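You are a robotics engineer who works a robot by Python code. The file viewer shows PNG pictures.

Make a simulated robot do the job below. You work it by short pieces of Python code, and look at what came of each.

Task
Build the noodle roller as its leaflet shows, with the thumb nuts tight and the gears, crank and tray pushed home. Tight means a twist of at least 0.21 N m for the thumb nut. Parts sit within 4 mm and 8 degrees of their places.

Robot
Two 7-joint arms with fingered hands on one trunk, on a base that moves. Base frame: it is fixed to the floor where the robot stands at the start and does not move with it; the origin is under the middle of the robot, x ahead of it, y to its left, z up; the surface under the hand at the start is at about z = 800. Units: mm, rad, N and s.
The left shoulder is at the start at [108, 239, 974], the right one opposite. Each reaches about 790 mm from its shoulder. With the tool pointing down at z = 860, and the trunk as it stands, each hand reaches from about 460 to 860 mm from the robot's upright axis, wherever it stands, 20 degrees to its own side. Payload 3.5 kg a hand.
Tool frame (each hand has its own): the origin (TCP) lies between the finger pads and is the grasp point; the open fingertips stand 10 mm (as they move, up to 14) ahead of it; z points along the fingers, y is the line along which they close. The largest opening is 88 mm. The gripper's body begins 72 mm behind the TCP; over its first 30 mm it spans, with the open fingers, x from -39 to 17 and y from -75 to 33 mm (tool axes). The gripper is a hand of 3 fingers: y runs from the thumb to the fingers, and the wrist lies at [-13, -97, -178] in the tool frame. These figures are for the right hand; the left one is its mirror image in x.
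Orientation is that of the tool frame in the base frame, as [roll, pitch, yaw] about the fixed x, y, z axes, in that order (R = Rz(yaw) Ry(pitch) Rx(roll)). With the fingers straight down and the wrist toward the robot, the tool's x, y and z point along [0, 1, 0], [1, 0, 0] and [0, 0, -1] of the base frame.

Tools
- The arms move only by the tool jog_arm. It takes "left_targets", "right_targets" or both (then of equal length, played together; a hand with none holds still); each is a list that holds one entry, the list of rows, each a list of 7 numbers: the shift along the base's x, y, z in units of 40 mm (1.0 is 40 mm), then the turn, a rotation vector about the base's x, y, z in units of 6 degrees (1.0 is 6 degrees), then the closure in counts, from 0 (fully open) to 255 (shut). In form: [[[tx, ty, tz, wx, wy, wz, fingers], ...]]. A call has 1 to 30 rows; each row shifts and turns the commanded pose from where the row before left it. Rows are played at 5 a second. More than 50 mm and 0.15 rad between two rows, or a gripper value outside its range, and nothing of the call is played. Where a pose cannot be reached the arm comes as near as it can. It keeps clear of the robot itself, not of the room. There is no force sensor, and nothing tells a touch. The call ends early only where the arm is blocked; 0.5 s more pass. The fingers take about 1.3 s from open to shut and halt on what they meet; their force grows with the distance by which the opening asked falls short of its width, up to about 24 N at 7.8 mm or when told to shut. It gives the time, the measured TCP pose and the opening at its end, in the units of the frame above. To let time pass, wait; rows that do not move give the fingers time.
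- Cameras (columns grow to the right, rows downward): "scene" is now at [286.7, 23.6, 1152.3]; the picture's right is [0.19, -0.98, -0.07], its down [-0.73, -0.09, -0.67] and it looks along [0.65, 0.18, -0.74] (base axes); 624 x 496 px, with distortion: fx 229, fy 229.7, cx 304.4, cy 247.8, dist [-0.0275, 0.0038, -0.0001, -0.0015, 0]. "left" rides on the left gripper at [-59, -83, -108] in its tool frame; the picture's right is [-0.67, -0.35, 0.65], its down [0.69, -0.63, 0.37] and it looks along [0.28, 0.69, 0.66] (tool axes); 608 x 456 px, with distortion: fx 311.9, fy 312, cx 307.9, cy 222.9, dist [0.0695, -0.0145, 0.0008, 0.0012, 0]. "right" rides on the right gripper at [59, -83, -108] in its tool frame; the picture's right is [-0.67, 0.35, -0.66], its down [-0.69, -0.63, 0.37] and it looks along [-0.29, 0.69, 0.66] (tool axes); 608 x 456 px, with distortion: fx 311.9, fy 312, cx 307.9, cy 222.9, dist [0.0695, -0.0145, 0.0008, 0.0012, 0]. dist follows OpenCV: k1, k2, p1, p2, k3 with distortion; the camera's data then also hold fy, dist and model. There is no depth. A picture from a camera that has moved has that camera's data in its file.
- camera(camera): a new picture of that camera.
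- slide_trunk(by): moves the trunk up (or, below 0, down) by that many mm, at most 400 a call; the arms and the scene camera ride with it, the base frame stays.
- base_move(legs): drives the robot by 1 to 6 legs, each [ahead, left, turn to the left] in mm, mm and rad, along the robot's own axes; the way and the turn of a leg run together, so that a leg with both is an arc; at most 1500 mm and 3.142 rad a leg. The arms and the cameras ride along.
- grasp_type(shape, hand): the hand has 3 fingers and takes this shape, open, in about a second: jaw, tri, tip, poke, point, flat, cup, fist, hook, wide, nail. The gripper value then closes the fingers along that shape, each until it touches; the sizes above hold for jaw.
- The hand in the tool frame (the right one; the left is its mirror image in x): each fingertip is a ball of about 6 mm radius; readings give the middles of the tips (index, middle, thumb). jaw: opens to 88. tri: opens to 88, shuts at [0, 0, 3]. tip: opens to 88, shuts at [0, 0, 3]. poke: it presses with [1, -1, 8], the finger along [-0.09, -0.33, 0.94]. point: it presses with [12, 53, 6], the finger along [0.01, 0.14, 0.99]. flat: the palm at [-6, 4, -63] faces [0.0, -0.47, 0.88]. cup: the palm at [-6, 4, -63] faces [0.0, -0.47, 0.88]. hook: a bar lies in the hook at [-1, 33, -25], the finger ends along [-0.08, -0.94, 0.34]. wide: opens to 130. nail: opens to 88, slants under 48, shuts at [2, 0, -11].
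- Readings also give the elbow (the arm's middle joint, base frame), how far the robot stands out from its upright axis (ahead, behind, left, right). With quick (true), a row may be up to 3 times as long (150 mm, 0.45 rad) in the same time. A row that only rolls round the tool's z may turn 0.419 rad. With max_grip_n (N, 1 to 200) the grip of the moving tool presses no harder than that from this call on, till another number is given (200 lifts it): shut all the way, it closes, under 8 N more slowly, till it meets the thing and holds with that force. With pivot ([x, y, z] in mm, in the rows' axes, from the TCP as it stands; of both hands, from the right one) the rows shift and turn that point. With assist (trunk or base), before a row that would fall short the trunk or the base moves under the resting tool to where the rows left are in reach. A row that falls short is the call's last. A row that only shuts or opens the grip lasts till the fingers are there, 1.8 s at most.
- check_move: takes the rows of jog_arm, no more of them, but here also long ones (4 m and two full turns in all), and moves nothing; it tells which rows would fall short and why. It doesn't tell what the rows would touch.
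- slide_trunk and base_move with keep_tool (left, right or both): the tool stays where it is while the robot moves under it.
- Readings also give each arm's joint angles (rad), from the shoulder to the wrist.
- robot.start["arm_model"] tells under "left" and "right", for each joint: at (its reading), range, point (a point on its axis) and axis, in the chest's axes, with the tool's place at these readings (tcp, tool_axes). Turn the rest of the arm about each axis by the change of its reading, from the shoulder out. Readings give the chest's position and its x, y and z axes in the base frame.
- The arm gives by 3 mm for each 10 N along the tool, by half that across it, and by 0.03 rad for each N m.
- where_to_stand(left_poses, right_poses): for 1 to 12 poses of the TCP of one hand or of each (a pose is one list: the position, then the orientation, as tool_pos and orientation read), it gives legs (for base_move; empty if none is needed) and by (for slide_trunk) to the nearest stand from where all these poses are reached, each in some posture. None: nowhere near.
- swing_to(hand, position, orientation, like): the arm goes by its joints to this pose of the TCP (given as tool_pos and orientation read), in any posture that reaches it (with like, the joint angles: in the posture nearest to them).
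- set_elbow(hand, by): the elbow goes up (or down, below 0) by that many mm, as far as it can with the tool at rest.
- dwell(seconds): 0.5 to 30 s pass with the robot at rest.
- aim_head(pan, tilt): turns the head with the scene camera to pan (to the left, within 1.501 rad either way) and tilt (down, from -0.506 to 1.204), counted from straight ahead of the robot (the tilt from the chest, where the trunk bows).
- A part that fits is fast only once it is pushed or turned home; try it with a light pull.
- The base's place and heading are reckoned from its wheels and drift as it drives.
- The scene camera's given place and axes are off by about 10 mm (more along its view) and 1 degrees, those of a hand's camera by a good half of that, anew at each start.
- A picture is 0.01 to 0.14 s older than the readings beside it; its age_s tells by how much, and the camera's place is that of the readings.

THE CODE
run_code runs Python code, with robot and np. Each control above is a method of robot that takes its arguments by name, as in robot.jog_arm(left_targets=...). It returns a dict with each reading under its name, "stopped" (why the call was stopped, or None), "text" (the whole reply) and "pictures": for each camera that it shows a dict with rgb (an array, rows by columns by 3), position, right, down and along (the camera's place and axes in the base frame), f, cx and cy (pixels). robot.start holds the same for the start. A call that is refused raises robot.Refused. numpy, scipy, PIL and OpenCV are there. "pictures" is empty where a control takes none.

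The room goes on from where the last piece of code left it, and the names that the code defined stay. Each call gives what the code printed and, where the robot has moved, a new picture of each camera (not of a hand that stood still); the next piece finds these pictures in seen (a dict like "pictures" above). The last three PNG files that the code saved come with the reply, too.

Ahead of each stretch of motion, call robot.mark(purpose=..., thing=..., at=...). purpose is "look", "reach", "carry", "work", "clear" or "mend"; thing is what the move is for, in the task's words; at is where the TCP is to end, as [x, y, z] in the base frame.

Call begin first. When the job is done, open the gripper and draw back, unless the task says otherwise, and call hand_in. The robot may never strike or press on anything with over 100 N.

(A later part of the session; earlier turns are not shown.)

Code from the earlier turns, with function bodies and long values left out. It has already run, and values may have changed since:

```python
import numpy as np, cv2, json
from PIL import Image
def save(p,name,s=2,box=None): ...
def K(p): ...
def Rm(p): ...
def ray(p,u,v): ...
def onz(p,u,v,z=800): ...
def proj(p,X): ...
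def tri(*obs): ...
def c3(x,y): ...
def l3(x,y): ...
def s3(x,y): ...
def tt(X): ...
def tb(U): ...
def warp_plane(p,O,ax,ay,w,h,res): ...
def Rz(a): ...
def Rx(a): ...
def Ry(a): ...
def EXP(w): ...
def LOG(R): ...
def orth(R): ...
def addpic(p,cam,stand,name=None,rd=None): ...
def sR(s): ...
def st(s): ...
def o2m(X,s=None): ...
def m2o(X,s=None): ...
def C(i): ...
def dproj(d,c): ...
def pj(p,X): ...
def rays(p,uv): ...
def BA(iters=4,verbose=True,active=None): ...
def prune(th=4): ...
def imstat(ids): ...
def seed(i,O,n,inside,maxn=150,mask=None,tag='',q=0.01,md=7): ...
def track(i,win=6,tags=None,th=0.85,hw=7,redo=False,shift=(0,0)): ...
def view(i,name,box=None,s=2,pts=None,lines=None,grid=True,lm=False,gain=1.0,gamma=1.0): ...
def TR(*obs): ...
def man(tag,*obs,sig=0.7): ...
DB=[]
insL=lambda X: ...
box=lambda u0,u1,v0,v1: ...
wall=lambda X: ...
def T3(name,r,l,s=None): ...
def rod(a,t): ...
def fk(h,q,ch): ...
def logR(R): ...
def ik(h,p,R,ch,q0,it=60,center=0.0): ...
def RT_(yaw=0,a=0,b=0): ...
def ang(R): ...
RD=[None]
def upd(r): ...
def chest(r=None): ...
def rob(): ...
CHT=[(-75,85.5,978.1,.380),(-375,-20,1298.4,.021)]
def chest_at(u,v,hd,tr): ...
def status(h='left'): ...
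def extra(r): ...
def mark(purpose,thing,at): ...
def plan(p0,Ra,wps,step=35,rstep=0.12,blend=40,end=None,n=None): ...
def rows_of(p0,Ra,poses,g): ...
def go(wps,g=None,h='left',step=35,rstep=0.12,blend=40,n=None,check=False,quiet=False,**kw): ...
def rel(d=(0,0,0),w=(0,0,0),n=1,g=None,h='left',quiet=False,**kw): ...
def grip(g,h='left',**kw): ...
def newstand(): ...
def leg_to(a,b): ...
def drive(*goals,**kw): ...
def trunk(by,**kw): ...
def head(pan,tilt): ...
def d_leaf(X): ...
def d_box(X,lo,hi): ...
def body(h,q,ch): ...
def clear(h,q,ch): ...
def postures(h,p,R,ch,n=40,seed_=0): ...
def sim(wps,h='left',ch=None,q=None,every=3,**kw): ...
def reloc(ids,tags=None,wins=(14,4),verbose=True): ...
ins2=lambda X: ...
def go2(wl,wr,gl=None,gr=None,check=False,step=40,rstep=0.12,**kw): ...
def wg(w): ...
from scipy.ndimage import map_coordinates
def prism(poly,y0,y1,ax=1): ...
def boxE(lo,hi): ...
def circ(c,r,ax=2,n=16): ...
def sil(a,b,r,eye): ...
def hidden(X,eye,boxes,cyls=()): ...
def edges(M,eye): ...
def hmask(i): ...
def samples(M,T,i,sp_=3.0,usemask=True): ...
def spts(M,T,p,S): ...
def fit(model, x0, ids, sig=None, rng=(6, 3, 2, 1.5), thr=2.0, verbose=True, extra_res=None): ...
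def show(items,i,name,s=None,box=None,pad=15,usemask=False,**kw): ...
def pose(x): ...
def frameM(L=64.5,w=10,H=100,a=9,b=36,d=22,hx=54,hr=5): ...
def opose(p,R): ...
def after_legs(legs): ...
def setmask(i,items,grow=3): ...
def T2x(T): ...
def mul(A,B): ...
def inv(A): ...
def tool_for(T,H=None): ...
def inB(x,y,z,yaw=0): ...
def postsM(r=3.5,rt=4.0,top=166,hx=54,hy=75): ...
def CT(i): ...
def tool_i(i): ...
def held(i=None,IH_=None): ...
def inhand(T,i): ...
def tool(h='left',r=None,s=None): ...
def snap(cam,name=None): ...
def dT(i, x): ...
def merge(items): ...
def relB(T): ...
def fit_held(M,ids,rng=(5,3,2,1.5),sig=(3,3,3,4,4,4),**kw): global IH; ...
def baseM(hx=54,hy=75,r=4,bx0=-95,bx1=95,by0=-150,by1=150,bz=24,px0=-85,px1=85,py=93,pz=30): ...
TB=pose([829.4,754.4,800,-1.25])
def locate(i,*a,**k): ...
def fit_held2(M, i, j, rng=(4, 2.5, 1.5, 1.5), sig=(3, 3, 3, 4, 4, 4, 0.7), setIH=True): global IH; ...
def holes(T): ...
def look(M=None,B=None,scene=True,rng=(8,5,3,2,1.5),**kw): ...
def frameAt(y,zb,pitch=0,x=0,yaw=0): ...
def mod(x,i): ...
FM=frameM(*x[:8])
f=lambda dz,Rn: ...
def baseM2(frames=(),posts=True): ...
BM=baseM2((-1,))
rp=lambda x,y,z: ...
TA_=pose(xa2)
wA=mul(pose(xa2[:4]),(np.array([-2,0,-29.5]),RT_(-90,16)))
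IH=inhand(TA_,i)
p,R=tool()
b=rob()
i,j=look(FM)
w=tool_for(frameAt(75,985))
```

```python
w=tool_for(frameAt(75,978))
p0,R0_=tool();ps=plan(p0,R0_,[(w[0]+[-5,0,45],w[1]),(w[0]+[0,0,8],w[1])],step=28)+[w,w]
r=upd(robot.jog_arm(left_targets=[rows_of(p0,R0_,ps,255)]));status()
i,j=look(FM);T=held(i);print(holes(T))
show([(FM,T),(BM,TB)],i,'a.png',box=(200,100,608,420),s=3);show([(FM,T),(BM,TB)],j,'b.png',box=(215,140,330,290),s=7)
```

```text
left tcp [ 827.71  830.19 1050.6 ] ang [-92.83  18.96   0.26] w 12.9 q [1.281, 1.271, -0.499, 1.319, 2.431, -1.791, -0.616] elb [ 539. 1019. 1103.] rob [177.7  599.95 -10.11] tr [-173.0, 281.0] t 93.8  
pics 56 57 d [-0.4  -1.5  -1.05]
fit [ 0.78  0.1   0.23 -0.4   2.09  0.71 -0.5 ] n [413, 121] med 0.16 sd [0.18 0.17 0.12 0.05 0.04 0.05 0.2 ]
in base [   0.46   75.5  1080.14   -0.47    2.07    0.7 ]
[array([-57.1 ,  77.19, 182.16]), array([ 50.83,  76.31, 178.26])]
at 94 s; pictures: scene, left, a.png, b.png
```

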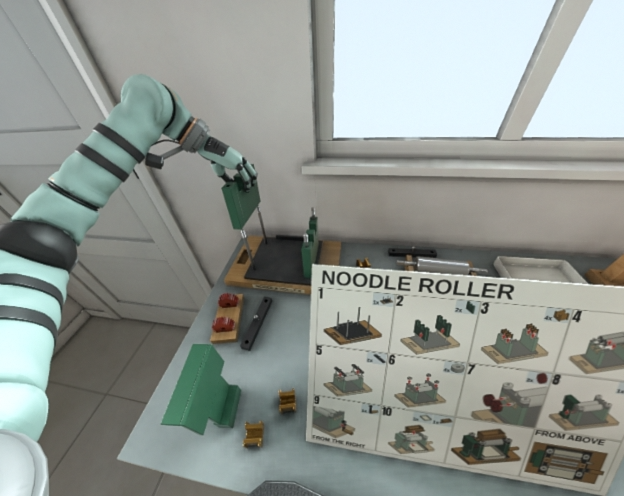

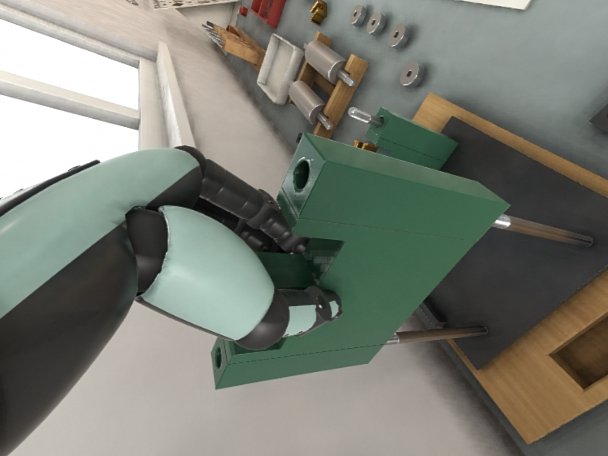

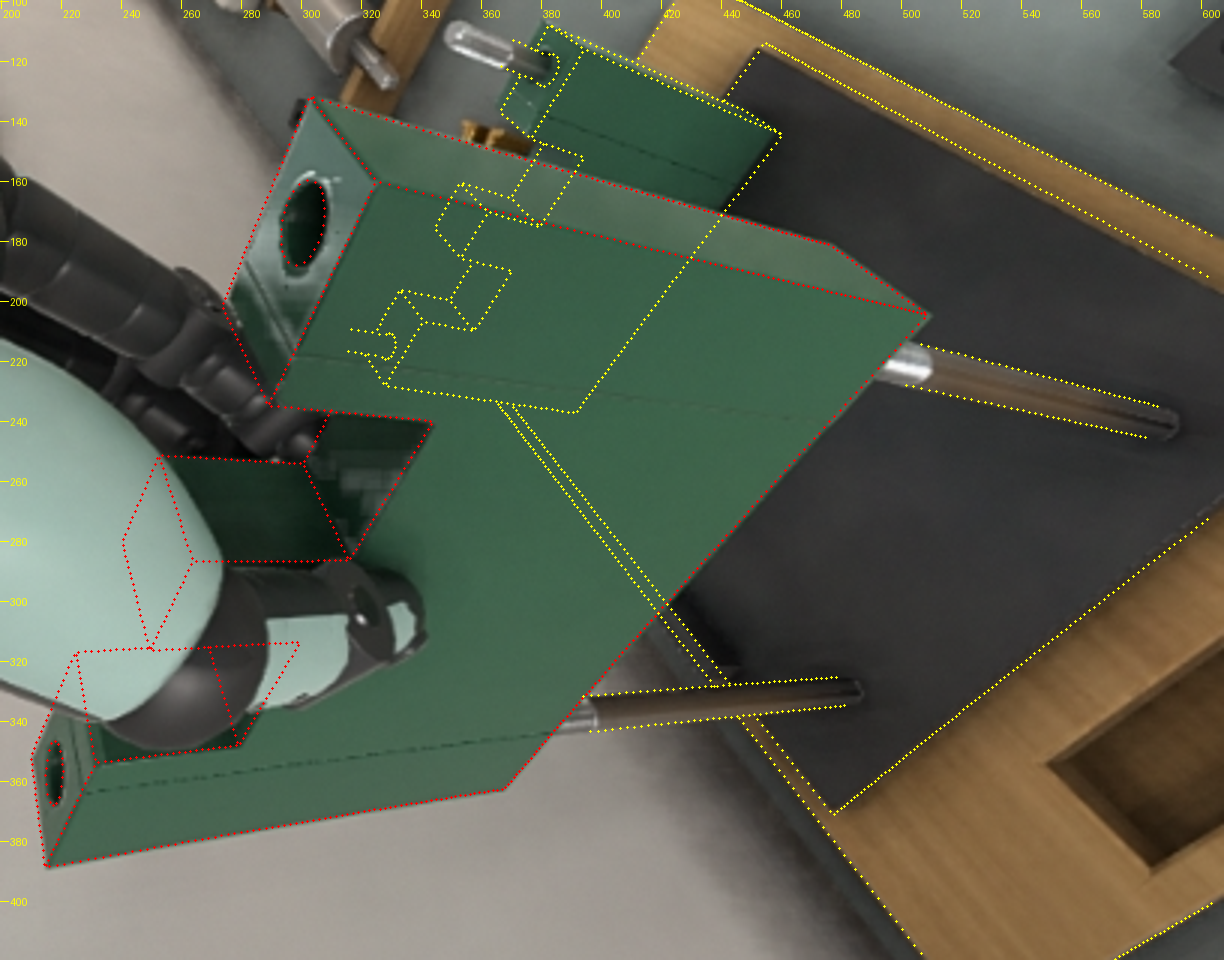

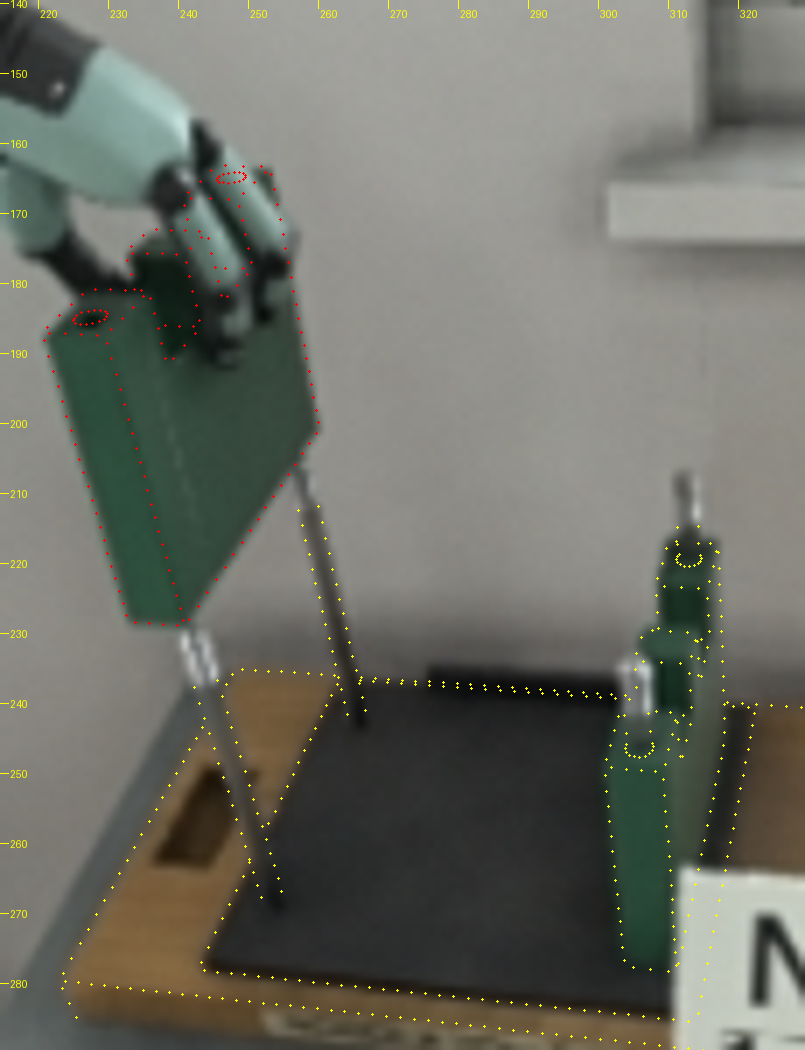

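```python
w=tool_for(frameAt(75,975,2.1,x=0.3));p0,R0_=tool()
r=upd(robot.jog_arm(left_targets=[rows_of(p0,R0_,plan(p0,R0_,[w],n=2)+[w],255)]))
i,j=look(FM,rng=(4,2.5,1.5,1.5));T=held(i);print(holes(T))
```

```text
pics 58 59 d [-0.68 -1.92 -0.08]
fit [ 0.32 -1.03  0.16 -3.   -0.27  1.35 -0.44] n [400, 118] med 0.16 sd [0.19 0.17 0.11 0.05 0.04 0.05 0.2 ]
in base [   4.42   73.36 1074.78   -3.01    1.77    1.48]
[array([-52.44,  78.93, 176.53]), array([ 55.36,  73.26, 173.19])]
at 95 s; pictures: scene, left
```

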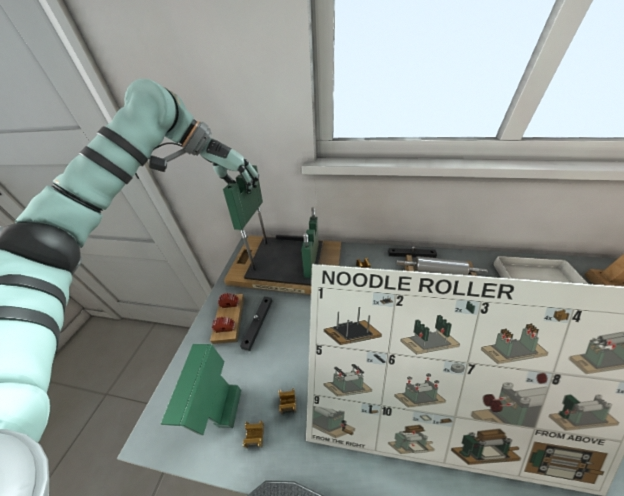

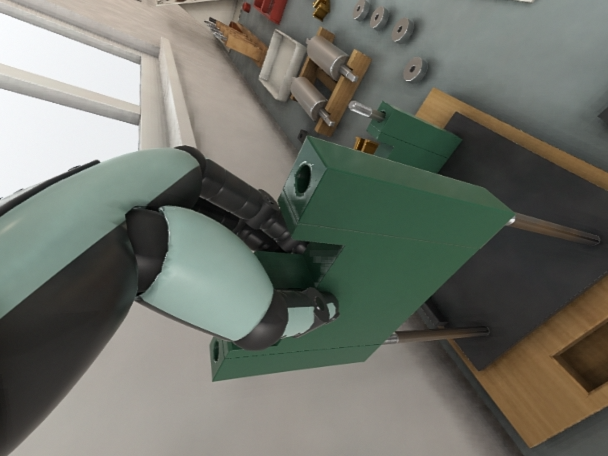

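```python
print(DB[56]['rd']['left_fingertips'],RD[0]['left_fingertips'],RD[0]['left_width'])
w=tool_for(frameAt(75,974,1.8,x=0.0));p0,R0_=tool()
r=upd(robot.jog_arm(left_targets=[rows_of(p0,R0_,plan(p0,R0_,[w],n=5),255)]));print(RD[0]['left_fingertips'])
i,j=look(FM,rng=(6,4,2.5,1.5,1.5));T=held(i);H=np.array(holes(T));print(H)
if np.abs(H[:,:2]-[[-54,75],[54,75]]).max()<1.8:
    x=relB(T);w1=tool_for(frameAt(75,973,x[4]));w2=tool_for(frameAt(75,963,x[4]*.6))
    p0,R0_=tool();r=upd(robot.jog_arm(left_targets=[rows_of(p0,R0_,[w1]+plan(*w1,[w2],n=4),255)]));status();print('aim',w2[0])
    i,j=look(FM);print(holes(held(i)))
```

```text
[[-3.7, 12.0, 4.2], [10.3, 12.5, 3.0], [0.4, -14.9, 2.3]] [[-3.7, 12.0, 4.2], [10.2, 12.8, 2.8], [1.4, -13.7, 1.4]] 13.2
[[-3.7, 12.0, 4.2], [10.2, 12.8, 2.8], [1.1, -14.6, 3.0]]
pics 60 61 d [ 0.23 -1.79 -0.09]
fit [-0.37  0.21 -0.1   0.53 -0.38 -0.34 -0.63] n [405, 117] med 0.16 sd [0.2  0.17 0.11 0.05 0.04 0.05 0.21]
in base [   2.56   75.74 1074.24    0.64    1.46   -0.62]
[[-53.95  74.03 175.65]
 [ 54.01  75.24 172.9 ]]
left tcp [ 829.08  829.39 1034.1 ] ang [-89.11  19.19  -1.52] w 13.6 q [1.204, 1.276, -0.469, 1.37, 2.368, -1.684, -0.62] elb [ 534. 1027. 1089.] rob [177.7  599.95 -10.11] tr [-173.0, 281.0] t 97.5  
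aim [ 827.76  827.94 1034.98]
pics 62 63 d [-0.67 -1.69 -0.21]
fit [-0.09  0.03 -0.04 -0.04 -0.12 -0.04 -0.59] n [407, 118] med 0.16 sd [0.2  0.17 0.11 0.05 0.04 0.05 0.21]
in base [   2.24   75.04 1063.1     0.15    0.88    0.03]
[array([-53.3 ,  74.94, 163.94]), array([ 54.69,  75.22, 162.28])]
at 97 s; pictures: scene, left
```

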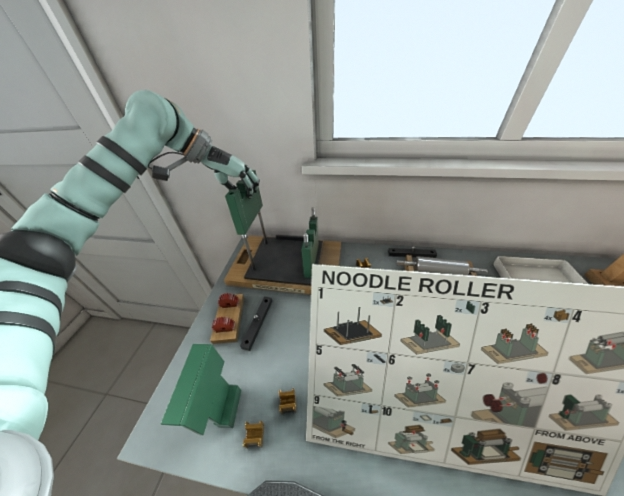

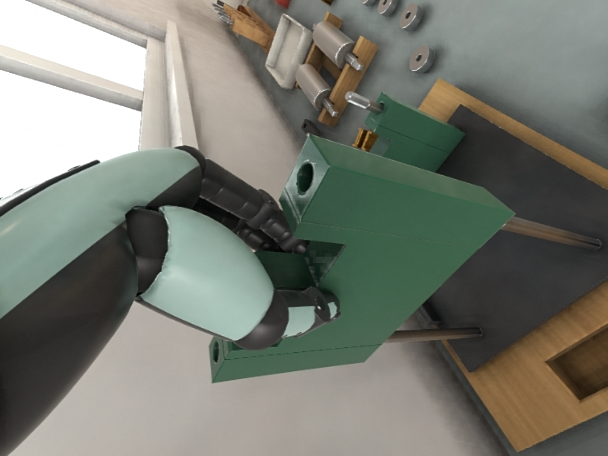

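```python
w=tool_for(frameAt(75,832.5));w1=tool_for(frameAt(75,935))
go([w1,w],step=16,blend=10);print('aim',w[0])
i=snap('left');setmask(i,[(FM,held(i))],6);locate(i,BM);fit_held(FM,[i])
```

```text
left tcp [826.78 828.13 905.5 ] ang [-89.51  20.4   -1.64] w 13.3 q [0.892, 1.185, -0.403, 1.449, 2.162, -1.422, -0.845] elb [ 508. 1034. 1023.] rob [177.7  599.95 -10.11] tr [-173.0, 281.0] t 99.7  
aim [826.69 827.95 904.47]
fit [0.16 0.48 0.15 0.11 0.02 0.03] n [646] med 0.32 sd [0.2  0.15 0.08 0.03 0.04 0.03]
fit [-0.38  0.73  0.42  0.96  0.26  0.02] n [416] med 0.15 sd [0.06 0.09 0.09 0.05 0.04 0.05]
held at [830.49 830.6  932.44  -0.62  -0.04  -0.  ] in base [ -0.58  76.2  932.44   0.63  -0.04  -0.  ]
at 100 s; pictures: scene, left
```

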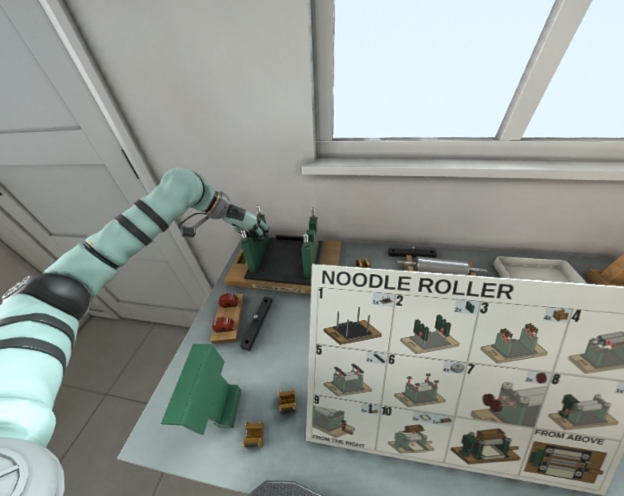

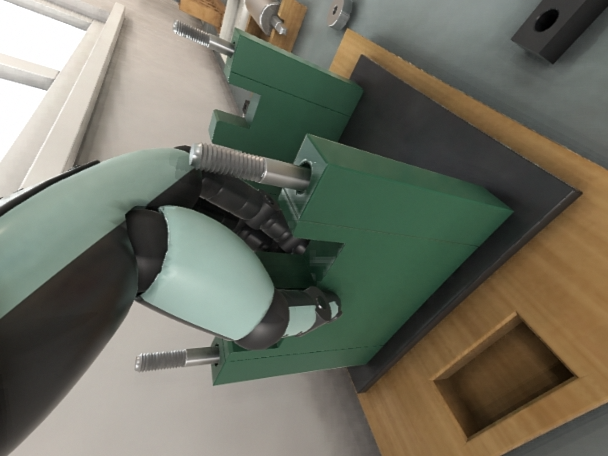

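```python
BM=baseM2((-1,1))
def crop(i,X,h=22,s=8,**k):
    u=pj(C(i),np.array([X],float))[0];return view(i,None,(u[0]-h,u[1]-h,u[0]+h,u[1]+h),s,**k)
def sheet(ims,name,nc=4):
    w=max(a.width for a in ims);h=max(a.height for a in ims);nr=-(-len(ims)//nc);o=Image.new('RGB',(w*min(nc,len(ims)),h*nr))
    for k,a in enumerate(ims): o.paste(a,((k%nc)*w,(k//nc)*h))
    o.save(name)
b1=onz(C(63),253,434,812);b2=onz(C(63),287,401,812);b4=onz(C(45),253,214,812);print(b1,b2,b4)
sheet([crop(k,[840,538,812],gamma=.8) for k in(43,8,9,12)]+[crop(63,b1),crop(63,b2),crop(9,b2),crop(20,b2)]+[crop(k,b4) for k in(45,0,43,54)],'a.png')
```

```text
[436.53 724.15 812.  ] [491.67 678.14 812.  ] [694.06 197.92 812.  ]
at 100 s; pictures: a.png
```

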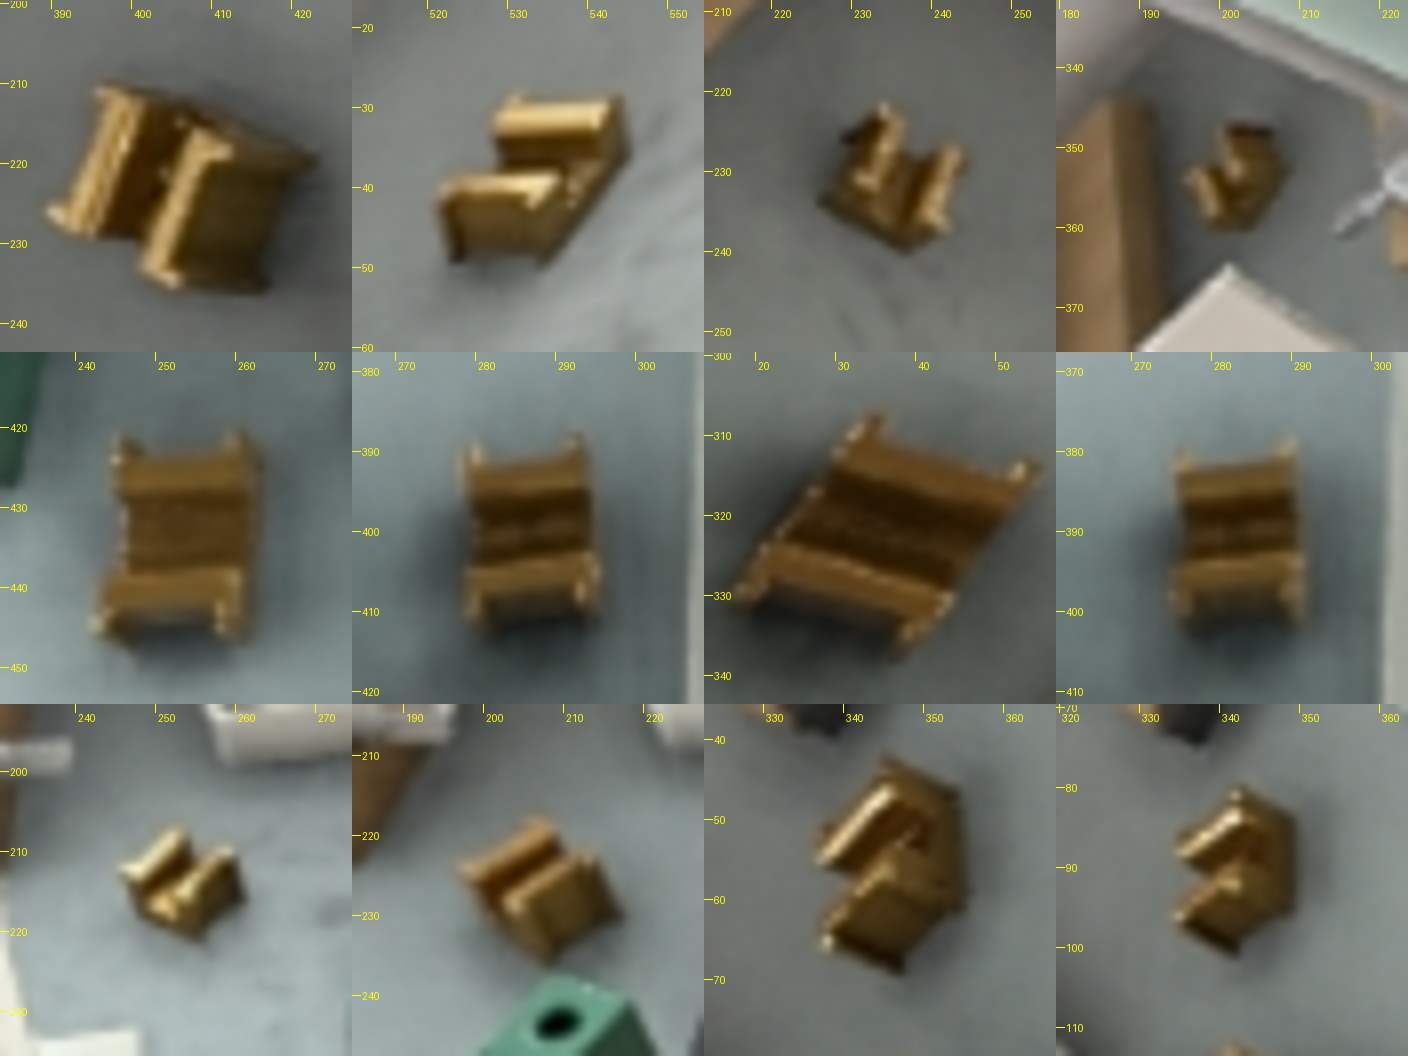

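```python
def bearM(a=12.6,f=16,L=13,Li=10.5,H=24,g=6.5,zc=15):
    t=np.linspace(np.pi,2*np.pi,7);U=[(g*np.cos(s),zc+g*np.sin(s)) for s in t]
    prof=[(-f,0),(-f,H),(-g,H)]+U+[(g,H),(f,H),(f,0)];E=[]
    for s in(-1,1):
        for k in range(len(prof)): p,q=prof[k],prof[(k+1)%len(prof)];E.append(np.array([[p[0],s*L,p[1]],[q[0],s*L,q[1]]]))
        top=[(s*g,-L),(s*g,L)];E.append(np.array([[s*g,-L,H],[s*g,L,H]]))
        side=[(s*f,-L),(s*f,-Li),(s*a,-Li),(s*a,Li),(s*f,Li),(s*f,L)]
        for k in range(5):
            for z in(0,H): E.append(np.array([[*side[k],z],[*side[k+1],z]]))
        for k in(1,4): E.append(np.array([[*side[k],0],[*side[k],H]]))
    B=[([-a,-L,0],[a,L,zc-g]),([-a,-L,0],[-g,L,H]),([g,-L,0],[a,L,H])]+[([min(s*g,s*f),min(u*Li,u*L),0],[max(s*g,s*f),max(u*Li,u*L),H]) for s in(-1,1) for u in(-1,1)]
    return dict(E=E,box=B)
def best_yaw(M,X,ids,yaws,z=800,sig=(4,4,8)):
    out=[]
    for y in yaws:
        x=fit(lambda x,k:(M,pose([x[0],x[1],z,x[2]])),[X[0],X[1],y],ids,sig=sig,rng=(3,2,1.5),verbose=False);sc=0
        for k in ids:
            T=pose([x[0],x[1],z,x[2]]);S=samples(M,T,k,2.);U=pj(C(k),spts(M,T,C(k),S)[0]);g=cv2.GaussianBlur(DB[k]['rgb'].astype(np.float32),(0,0),.7)
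            G_=np.sqrt((cv2.Sobel(g,-1,1,0)**2+cv2.Sobel(g,-1,0,1)**2).sum(2));sc+=np.sqrt(map_coordinates(G_,[U[:,1],U[:,0]],order=1)).mean()
        out.append((sc,x))
    out.sort(key=lambda a:-a[0]);print([(round(a,1),b) for a,b in out[:3]]);return out[0][1]
GM=bearM()
for k in (7,9,20,12,63,55,57): DB[k].pop('mask',None)
x3=best_yaw(GM,[840,538],[43,8,9],range(0,180,20))
x1=best_yaw(GM,b1,[63,20],[-20,0,20]);x2=best_yaw(GM,b2,[63,9,20],[-20,0,20]);x4=best_yaw(GM,b4,[45,0,43,54],range(0,180,20))
P4=lambda x,z=800:pose([x[0],x[1],z,x[2]])
sheet([show([(GM,P4(x))],k,None,s=9,pad=6,gamma=.8) for x,k in[(x3,43),(x3,8),(x3,9),(x1,63),(x2,9),(x2,63),(x4,43),(x4,0)]],'a.png')
```

```text
[(np.float32(46.3), array([840.98, 538.14, 105.78])), (np.float32(44.6), array([840.12, 537.95, 110.44])), (np.float32(41.7), array([840.53, 537.7 ,  23.65]))]
[(np.float32(26.2), array([436.09, 722.78,  10.74])), (np.float32(26.2), array([436.05, 722.64,  11.51])), (np.float32(20.4), array([437.04, 723.46, -23.32]))]
[(np.float32(38.9), array([491.14, 677.85,  14.98])), (np.float32(38.8), array([491.05, 677.83,  13.37])), (np.float32(30.9), array([491.93, 678.58, -22.92]))]
[(np.float32(64.0), array([691.68, 196.26,  49.75])), (np.float32(63.7), array([691.05, 197.5 ,  44.43])), (np.float32(60.7), array([691.1 , 196.57, 138.87]))]
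at 100 s; pictures: a.png
```

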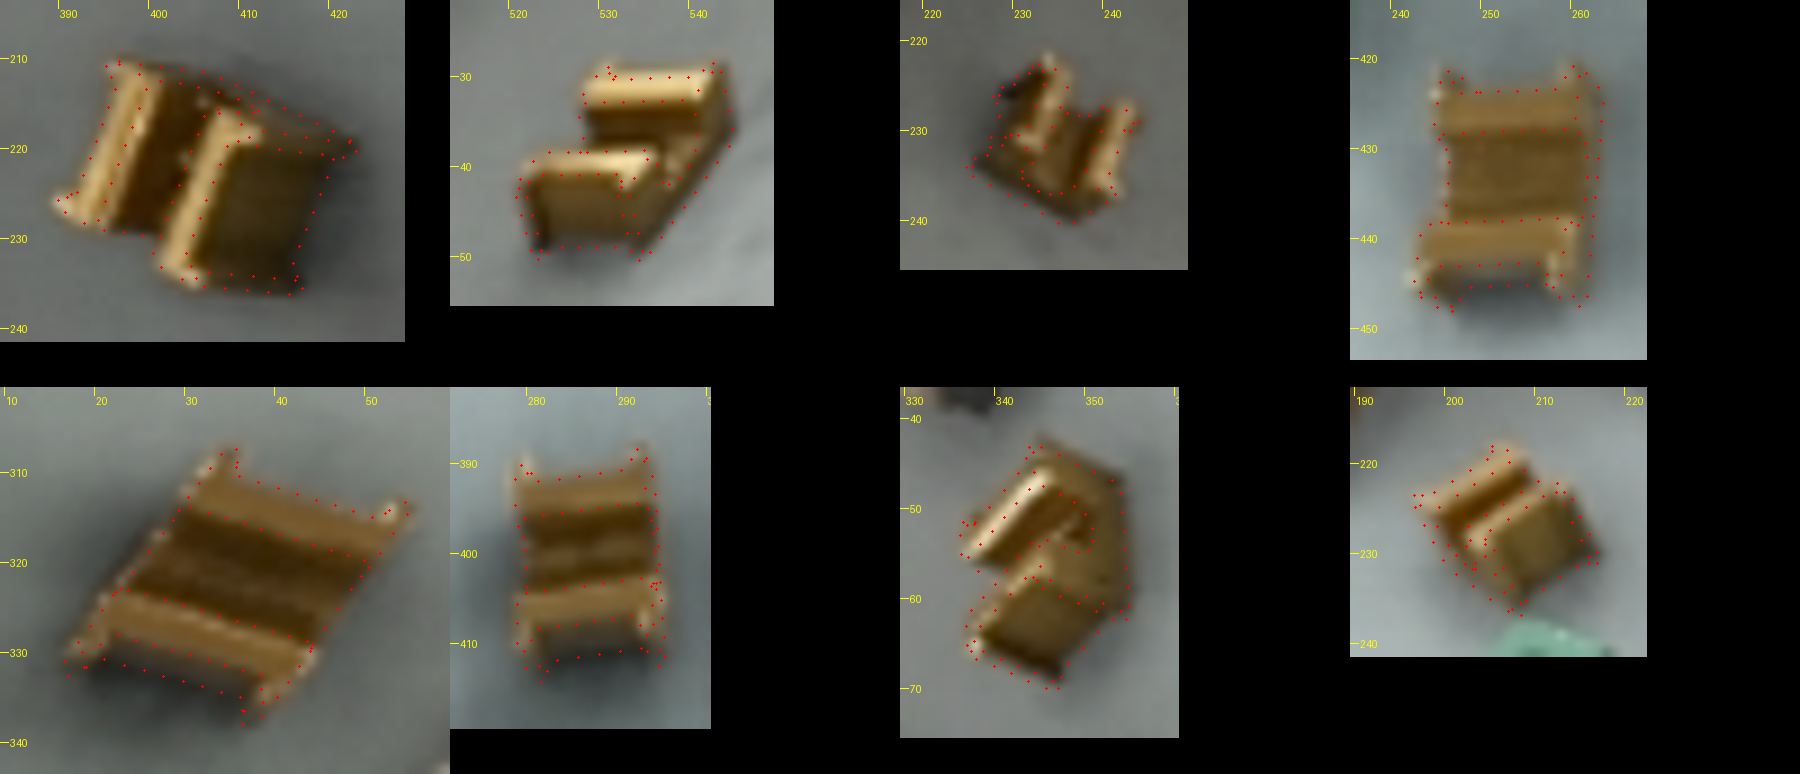

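```python
print(TR((63,312,264.5),(9,177.5,236.5),(20,307,257)),onz(C(63),306.5,441,801),onz(C(20),301.5,429.5,801))
def relp(b,x,y,z): return np.array([b[0],b[1],0])+Rz(np.radians(b[2]))@[x,y,z]
b=rob();p,R=tool()
w1=[(p+[0,0,100],R),(relp(b,545,335,1050),RT_(16+25,8))]
q=sim(w1,every=4,rstep=.145)
chA=chest_at(190,590,-35,-173)
q=sim([([838,537,900],RT_(16,8)),([841,538,811],RT_(16,8))],ch=chA,q=q,every=2)
q=sim([([841,538,1000],RT_(16,8)),([850,679,1000],RT_(-91,8)),([850,679,919],RT_(-91,8))],ch=chA,q=q,every=3)
```

```text
(array([ 593.08,  636.  , 1064.35]), [array([-0. ,  0.1]), array([-0.8, -0.1]), array([ 0.6, -0.4])]) [442.29 635.52 801.  ] [441.81 635.54 801.  ]
0 [824. 828. 927.] e 0.0 [ 0.91  1.18 -0.37  1.45  2.17 -1.48 -0.8 ] elb [ 514. 1031. 1027.] {'leaf': 251, 'wall': 136, 'sill': 140, 'table': 159}
4 [ 821.  829. 1009.] e 0.0 [ 1.    1.26 -0.3   1.55  2.1  -1.54 -0.39] elb [ 515. 1037. 1059.] {'leaf': 251, 'wall': 136, 'sill': 139, 'table': 210}
8 [ 808.  830. 1020.] e 0.0 [ 1.01  1.39 -0.41  1.81  1.74 -1.41  0.37] elb [ 496. 1055. 1088.] {'leaf': 193, 'wall': 141, 'sill': 145, 'table': 231}
12 [ 794.  832. 1032.] e 0.0 [ 1.26  1.43 -0.67  1.92  1.62 -1.72  1.22] elb [ 508. 1045. 1123.] {'leaf': 151, 'wall': 147, 'sill': 156, 'table': 241}
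16 [ 781.  833. 1043.] e 0.0 [ 1.67  1.4  -1.13  1.88  1.85 -2.11  2.  ] elb [ 528. 1015. 1173.] {'leaf': 157, 'wall': 156, 'sill': 171, 'table': 248}
19 [ 773.  834. 1050.] e 0.0 [ 2.05  1.35 -1.6   1.78  2.09 -2.17  2.38] elb [ 531.  987. 1226.] {'leaf': 183, 'wall': 164, 'sill': 182, 'table': 255}
0 [850. 534. 862.] e 0.0 [ 2.13  1.38 -1.65  1.83  2.08 -2.14  2.4 ] elb [ 721.  762. 1080.] {'leaf': 24, 'wall': 78, 'sill': 88, 'table': 94}
2 [839. 537. 881.] e 0.0 [ 2.21  1.45 -1.7   1.97  2.02 -2.1   2.49] elb [ 711.  781. 1092.] {'leaf': 33, 'wall': 96, 'sill': 88, 'table': 114}
4 [841. 538. 825.] e 0.0 [ 2.08  1.43 -1.71  2.    1.86 -1.99  2.51] elb [ 720.  777. 1071.] {'leaf': 29, 'wall': 95, 'sill': 124, 'table': 59}
5 [841. 538. 811.] e 0.0 [ 2.04  1.42 -1.7   2.    1.82 -1.97  2.52] elb [ 722.  776. 1063.] {'leaf': 28, 'wall': 94, 'sill': 132, 'table': 44}
0 [841. 538. 828.] e 0.0 [ 2.07  1.43 -1.69  2.    1.87 -2.    2.51] elb [ 720.  778. 1070.] {'leaf': 29, 'wall': 94, 'sill': 122, 'table': 61}
3 [841. 538. 930.] e 0.0 [ 2.34  1.46 -1.71  1.91  2.14 -2.19  2.45] elb [ 702.  783. 1111.] {'leaf': 36, 'wall': 94, 'sill': 63, 'table': 130}
6 [ 842.  546. 1000.] e 0.0 [ 2.48  1.49 -1.69  1.84  2.24 -2.27  2.27] elb [ 688.  795. 1130.] {'leaf': 42, 'wall': 93, 'sill': 60, 'table': 132}
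9 [ 843.  573. 1000.] e 0.0 [ 2.26  1.68 -1.4   1.95  2.08 -2.06  1.77] elb [ 679.  845. 1097.] {'leaf': 47, 'wall': 92, 'sill': 59, 'table': 129}
12 [ 845.  599. 1000.] e 0.0 [ 2.07  1.85 -1.2   1.97  2.06 -1.75  1.2 ] elb [ 653.  888. 1081.] {'leaf': 47, 'wall': 92, 'sill': 58, 'table': 125}
15 [ 847.  625. 1000.] e 0.0 [ 1.96  1.99 -1.14  1.91  2.2  -1.51  0.59] elb [ 626.  916. 1078.] {'leaf': 46, 'wall': 93, 'sill': 59, 'table': 123}
18 [ 848.  652. 1000.] e 0.0 [ 1.95  2.05 -1.2   1.78  2.48 -1.48  0.03] elb [ 612.  927. 1076.] {'leaf': 46, 'wall': 94, 'sill': 61, 'table': 123}
21 [850. 676. 992.] e 0.0 [ 2.01  2.05 -1.32  1.64  2.75 -1.61 -0.38] elb [ 614.  927. 1073.] {'leaf': 46, 'wall': 89, 'sill': 61, 'table': 124}
24 [850. 679. 919.] e 0.0 [ 2.    2.1  -1.54  1.75  2.69 -1.37 -0.63] elb [ 603.  937. 1066.] {'leaf': 46, 'wall': 86, 'sill': 52, 'table': 124}
at 100 s; pictures: none, as the robot has not moved
```

```python
s_=open('kin.py').read().replace("np.interp(tr,-T[:,0],T[:,k])","np.interp(-tr,-T[:,0],T[:,k])");open('kin.py','w').write(s_)
def chest_at(u,v,hd,tr):
    T=np.array(sorted(CHT,key=lambda a:-a[0]));x,z,t=[np.interp(-tr,-T[:,0],T[:,k]) for k in (1,2,3)];R=Rz(np.radians(hd))
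    return np.array([u,v,0])+R@[x,0,z],R@Ry(t)
print(chest_at(*rob(),-173)[0],chest()[0])
q0=sim(w1,every=40,rstep=.145)
for stand in [(190,590,-35),(190,590,-28)]:
    chA=chest_at(*stand,-173);print(stand)
    q=sim([([838,537,900],RT_(16,8)),([841,538,811],RT_(16,8))],ch=chA,q=q0,every=3)
    q=sim([([841,538,1000],RT_(16,8)),([850,679,1000],RT_(-91,8)),([850,679,919],RT_(-91,8))],ch=chA,q=q,every=5)
```

```text
[ 211.34  593.96 1094.11] [ 215.61  594.18 1094.8 ]
0 [824. 828. 927.] e 0.0 [ 0.91  1.18 -0.37  1.45  2.17 -1.48 -0.8 ] elb [ 514. 1031. 1027.] {'leaf': 251, 'wall': 136, 'sill': 140, 'table': 159}
19 [ 773.  834. 1050.] e 0.0 [ 2.05  1.35 -1.6   1.78  2.09 -2.17  2.38] elb [ 531.  987. 1226.] {'leaf': 183, 'wall': 164, 'sill': 182, 'table': 255}
(190, 590, -35)
0 [ 826.  552. 1033.] e 0.0 [ 2.05  1.34 -1.65  1.79  2.04 -2.1   2.37] elb [ 670.  793. 1225.] {'leaf': 109, 'wall': 109, 'sill': 85, 'table': 251}
3 [835. 540. 931.] e 0.0 [ 1.85  1.26 -1.69  1.79  1.79 -1.89  2.4 ] elb [ 688.  774. 1183.] {'leaf': 86, 'wall': 100, 'sill': 68, 'table': 165}
6 [840. 538. 828.] e 0.0 [ 1.59  1.15 -1.63  1.71  1.55 -1.76  2.43] elb [ 700.  759. 1119.] {'leaf': 58, 'wall': 95, 'sill': 123, 'table': 62}
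7 [841. 538. 811.] e 0.0 [ 1.53  1.13 -1.6   1.69  1.51 -1.75  2.43] elb [ 701.  758. 1105.] {'leaf': 54, 'wall': 94, 'sill': 132, 'table': 44}
0 [841. 538. 828.] e 0.0 [ 1.54  1.15 -1.57  1.71  1.54 -1.8   2.42] elb [ 700.  762. 1111.] {'leaf': 58, 'wall': 94, 'sill': 122, 'table': 61}
5 [841. 540. 989.] e 0.0 [ 1.9   1.3  -1.59  1.76  1.9  -2.    2.32] elb [ 682.  782. 1198.] {'leaf': 97, 'wall': 94, 'sill': 59, 'table': 222}
10 [ 844.  581. 1000.] e 0.0 [ 1.71  1.59 -1.37  1.95  1.67 -1.58  1.56] elb [ 654.  869. 1184.] {'leaf': 126, 'wall': 92, 'sill': 58, 'table': 233}
15 [ 847.  625. 1000.] e 0.0 [ 1.5   1.83 -1.23  1.92  1.86 -1.06  0.52] elb [ 611.  927. 1186.] {'leaf': 127, 'wall': 93, 'sill': 59, 'table': 233}
20 [ 849.  669. 1000.] e 0.0 [ 1.38  1.89 -1.2   1.68  2.56 -1.12 -0.58] elb [ 599.  939. 1187.] {'leaf': 145, 'wall': 93, 'sill': 62, 'table': 233}
24 [850. 679. 919.] e 0.0 [ 1.13  1.82 -1.17  1.64  2.65 -0.99 -0.94] elb [ 610.  935. 1166.] {'leaf': 144, 'wall': 86, 'sill': 52, 'table': 152}
(190, 590, -28)
0 [ 826.  622. 1036.] e 0.0 [ 2.06  1.33 -1.65  1.78  2.05 -2.1   2.36] elb [ 643.  844. 1226.] {'leaf': 146, 'wall': 110, 'sill': 87, 'table': 251}
3 [833. 569. 952.] e 0.0 [ 1.91  1.14 -1.68  1.72  1.84 -1.9   2.36] elb [ 667.  797. 1192.] {'leaf': 103, 'wall': 102, 'sill': 67, 'table': 185}
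6 [839. 537. 861.] e 0.0 [ 1.71  0.98 -1.64  1.6   1.63 -1.78  2.36] elb [ 682.  762. 1133.] {'leaf': 75, 'wall': 96, 'sill': 102, 'table': 95}
8 [841. 538. 811.] e 0.0 [ 1.58  0.93 -1.59  1.54  1.51 -1.75  2.36] elb [ 684.  758. 1094.] {'leaf': 65, 'wall': 94, 'sill': 132, 'table': 44}
0 [841. 538. 828.] e 0.0 [ 1.59  0.95 -1.56  1.56  1.54 -1.79  2.36] elb [ 684.  762. 1101.] {'leaf': 69, 'wall': 94, 'sill': 122, 'table': 61}
5 [841. 540. 989.] e 0.0 [ 1.93  1.09 -1.58  1.62  1.88 -1.97  2.26] elb [ 669.  779. 1196.] {'leaf': 105, 'wall': 94, 'sill': 59, 'table': 222}
10 [ 844.  581. 1000.] e 0.0 [ 1.75  1.38 -1.35  1.83  1.66 -1.59  1.54] elb [ 650.  868. 1178.] {'leaf': 126, 'wall': 92, 'sill': 58, 'table': 233}
15 [ 847.  625. 1000.] e 0.0 [ 1.51  1.59 -1.15  1.82  1.83 -1.16  0.56] elb [ 617.  931. 1166.] {'leaf': 127, 'wall': 93, 'sill': 59, 'table': 233}
20 [ 849.  669. 1000.] e 0.0 [ 1.25  1.62 -0.9   1.58  2.41 -1.27 -0.42] elb [ 608.  948. 1147.] {'leaf': 167, 'wall': 93, 'sill': 62, 'table': 233}
24 [850. 679. 919.] e 0.0 [ 0.9   1.49 -0.62  1.53  2.35 -1.28 -0.63] elb [ 611.  950. 1089.] {'leaf': 164, 'wall': 86, 'sill': 52, 'table': 152}
at 100 s; pictures: none, as the robot has not moved
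```

```python
mark("clear","side frame",[826,828,1010])
rel((0,0,-1),g=255,quiet=True)
grip(wg(50),quiet=True)
b=rob();p,R=tool()
go([(p+[0,0,110],R),(relp(b,570,305,1040),RT_(36,8))],rstep=.14,blend=30)
mark("reach","bearing",[841,538,811])
drive((180,590,-30))
head(0.6,0.55)
j=snap('scene');reloc([j],wins=(15,6,4),verbose=False);status()
go([([832,536,960],RT_(16,8)),([837,537,880],RT_(16,8))],step=28)
i=snap('left');j=snap('scene');print(i,j)
```

```text
left tcp [ 792.34  799.81 1040.8 ] ang [36.37  7.85 -0.32] w 49.3 q [1.782, 1.229, -1.218, 1.723, 2.07, -2.389, 2.435] elb [ 561.  972. 1177.] rob [177.7  599.95 -10.11] tr [-173.0, 281.0] t 106.8  
robot [183.69 591.88 -29.7 ] None
head [0.602, 0.55] None
left tcp [ 826.52  572.12 1041.2 ] ang [16.53  7.96 -0.32] w 49.3 q [1.78, 1.23, -1.216, 1.724, 2.068, -2.388, 2.435] elb [ 666.  813. 1177.] rob [183.93 591.73 -29.6 ] tr [-173.0, 281.0] t 109.7  
left tcp [835.83 538.27 882.3 ] ang [16.07  8.02 -0.21] w 49.3 q [1.463, 1.033, -1.223, 1.656, 1.632, -2.119, 2.396] elb [ 684.  781. 1086.] rob [183.93 591.73 -29.6 ] tr [-173.0, 281.0] t 111.8  
66 67
at 112 s; pictures: scene, right, left
```

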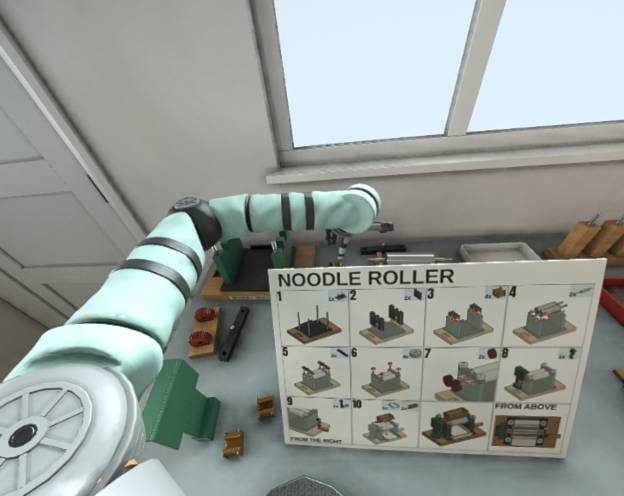

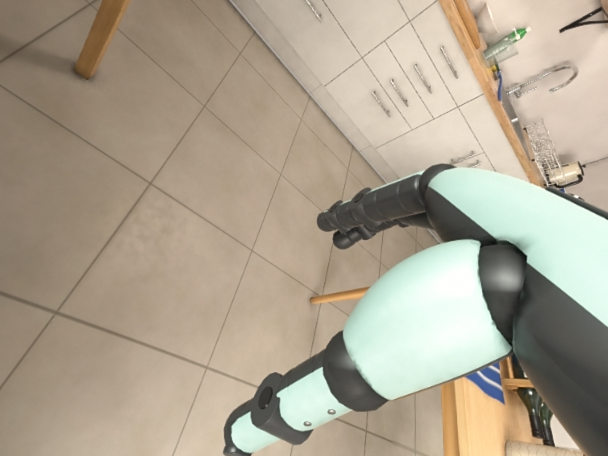

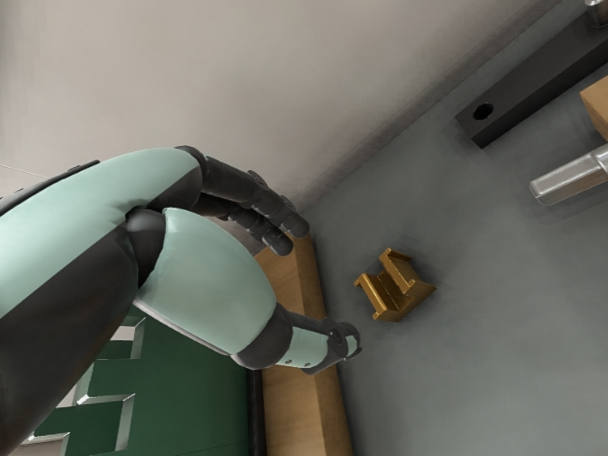

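```python
locate(i,BM)
x=fit(lambda x,k:(bearM(*x[3:]),P4(x)),np.r_[x3,12.6,16,13,10.5,24,6.5,17],[i,43,8,9],sig=[3,3,5,1,1,1,1,1,1,3],rng=(6,4,2.5,1.5))
show([(bearM(*x[3:]),P4(x))],i,'a.png',s=10,gamma=.7);view(i,'b.png',(345,235,445,335),10,gamma=.6)
view(i,'c.png',(440,0,608,230),5)
```

```text
fit [ 0.84 -0.57  0.46 -0.02  0.02 -0.03] n [291] med 0.22 sd [0.18 0.22 0.27 0.04 0.04 0.04]
fit [842.27 537.5  105.76  12.53  16.3   13.39  10.66  23.11   7.35  16.06] n [152, 69, 56, 48] med 0.34 sd [0.1  0.11 0.29 0.1  0.13 0.1  0.15 0.19 0.15 0.54]
at 112 s; pictures: a.png, b.png, c.png
```

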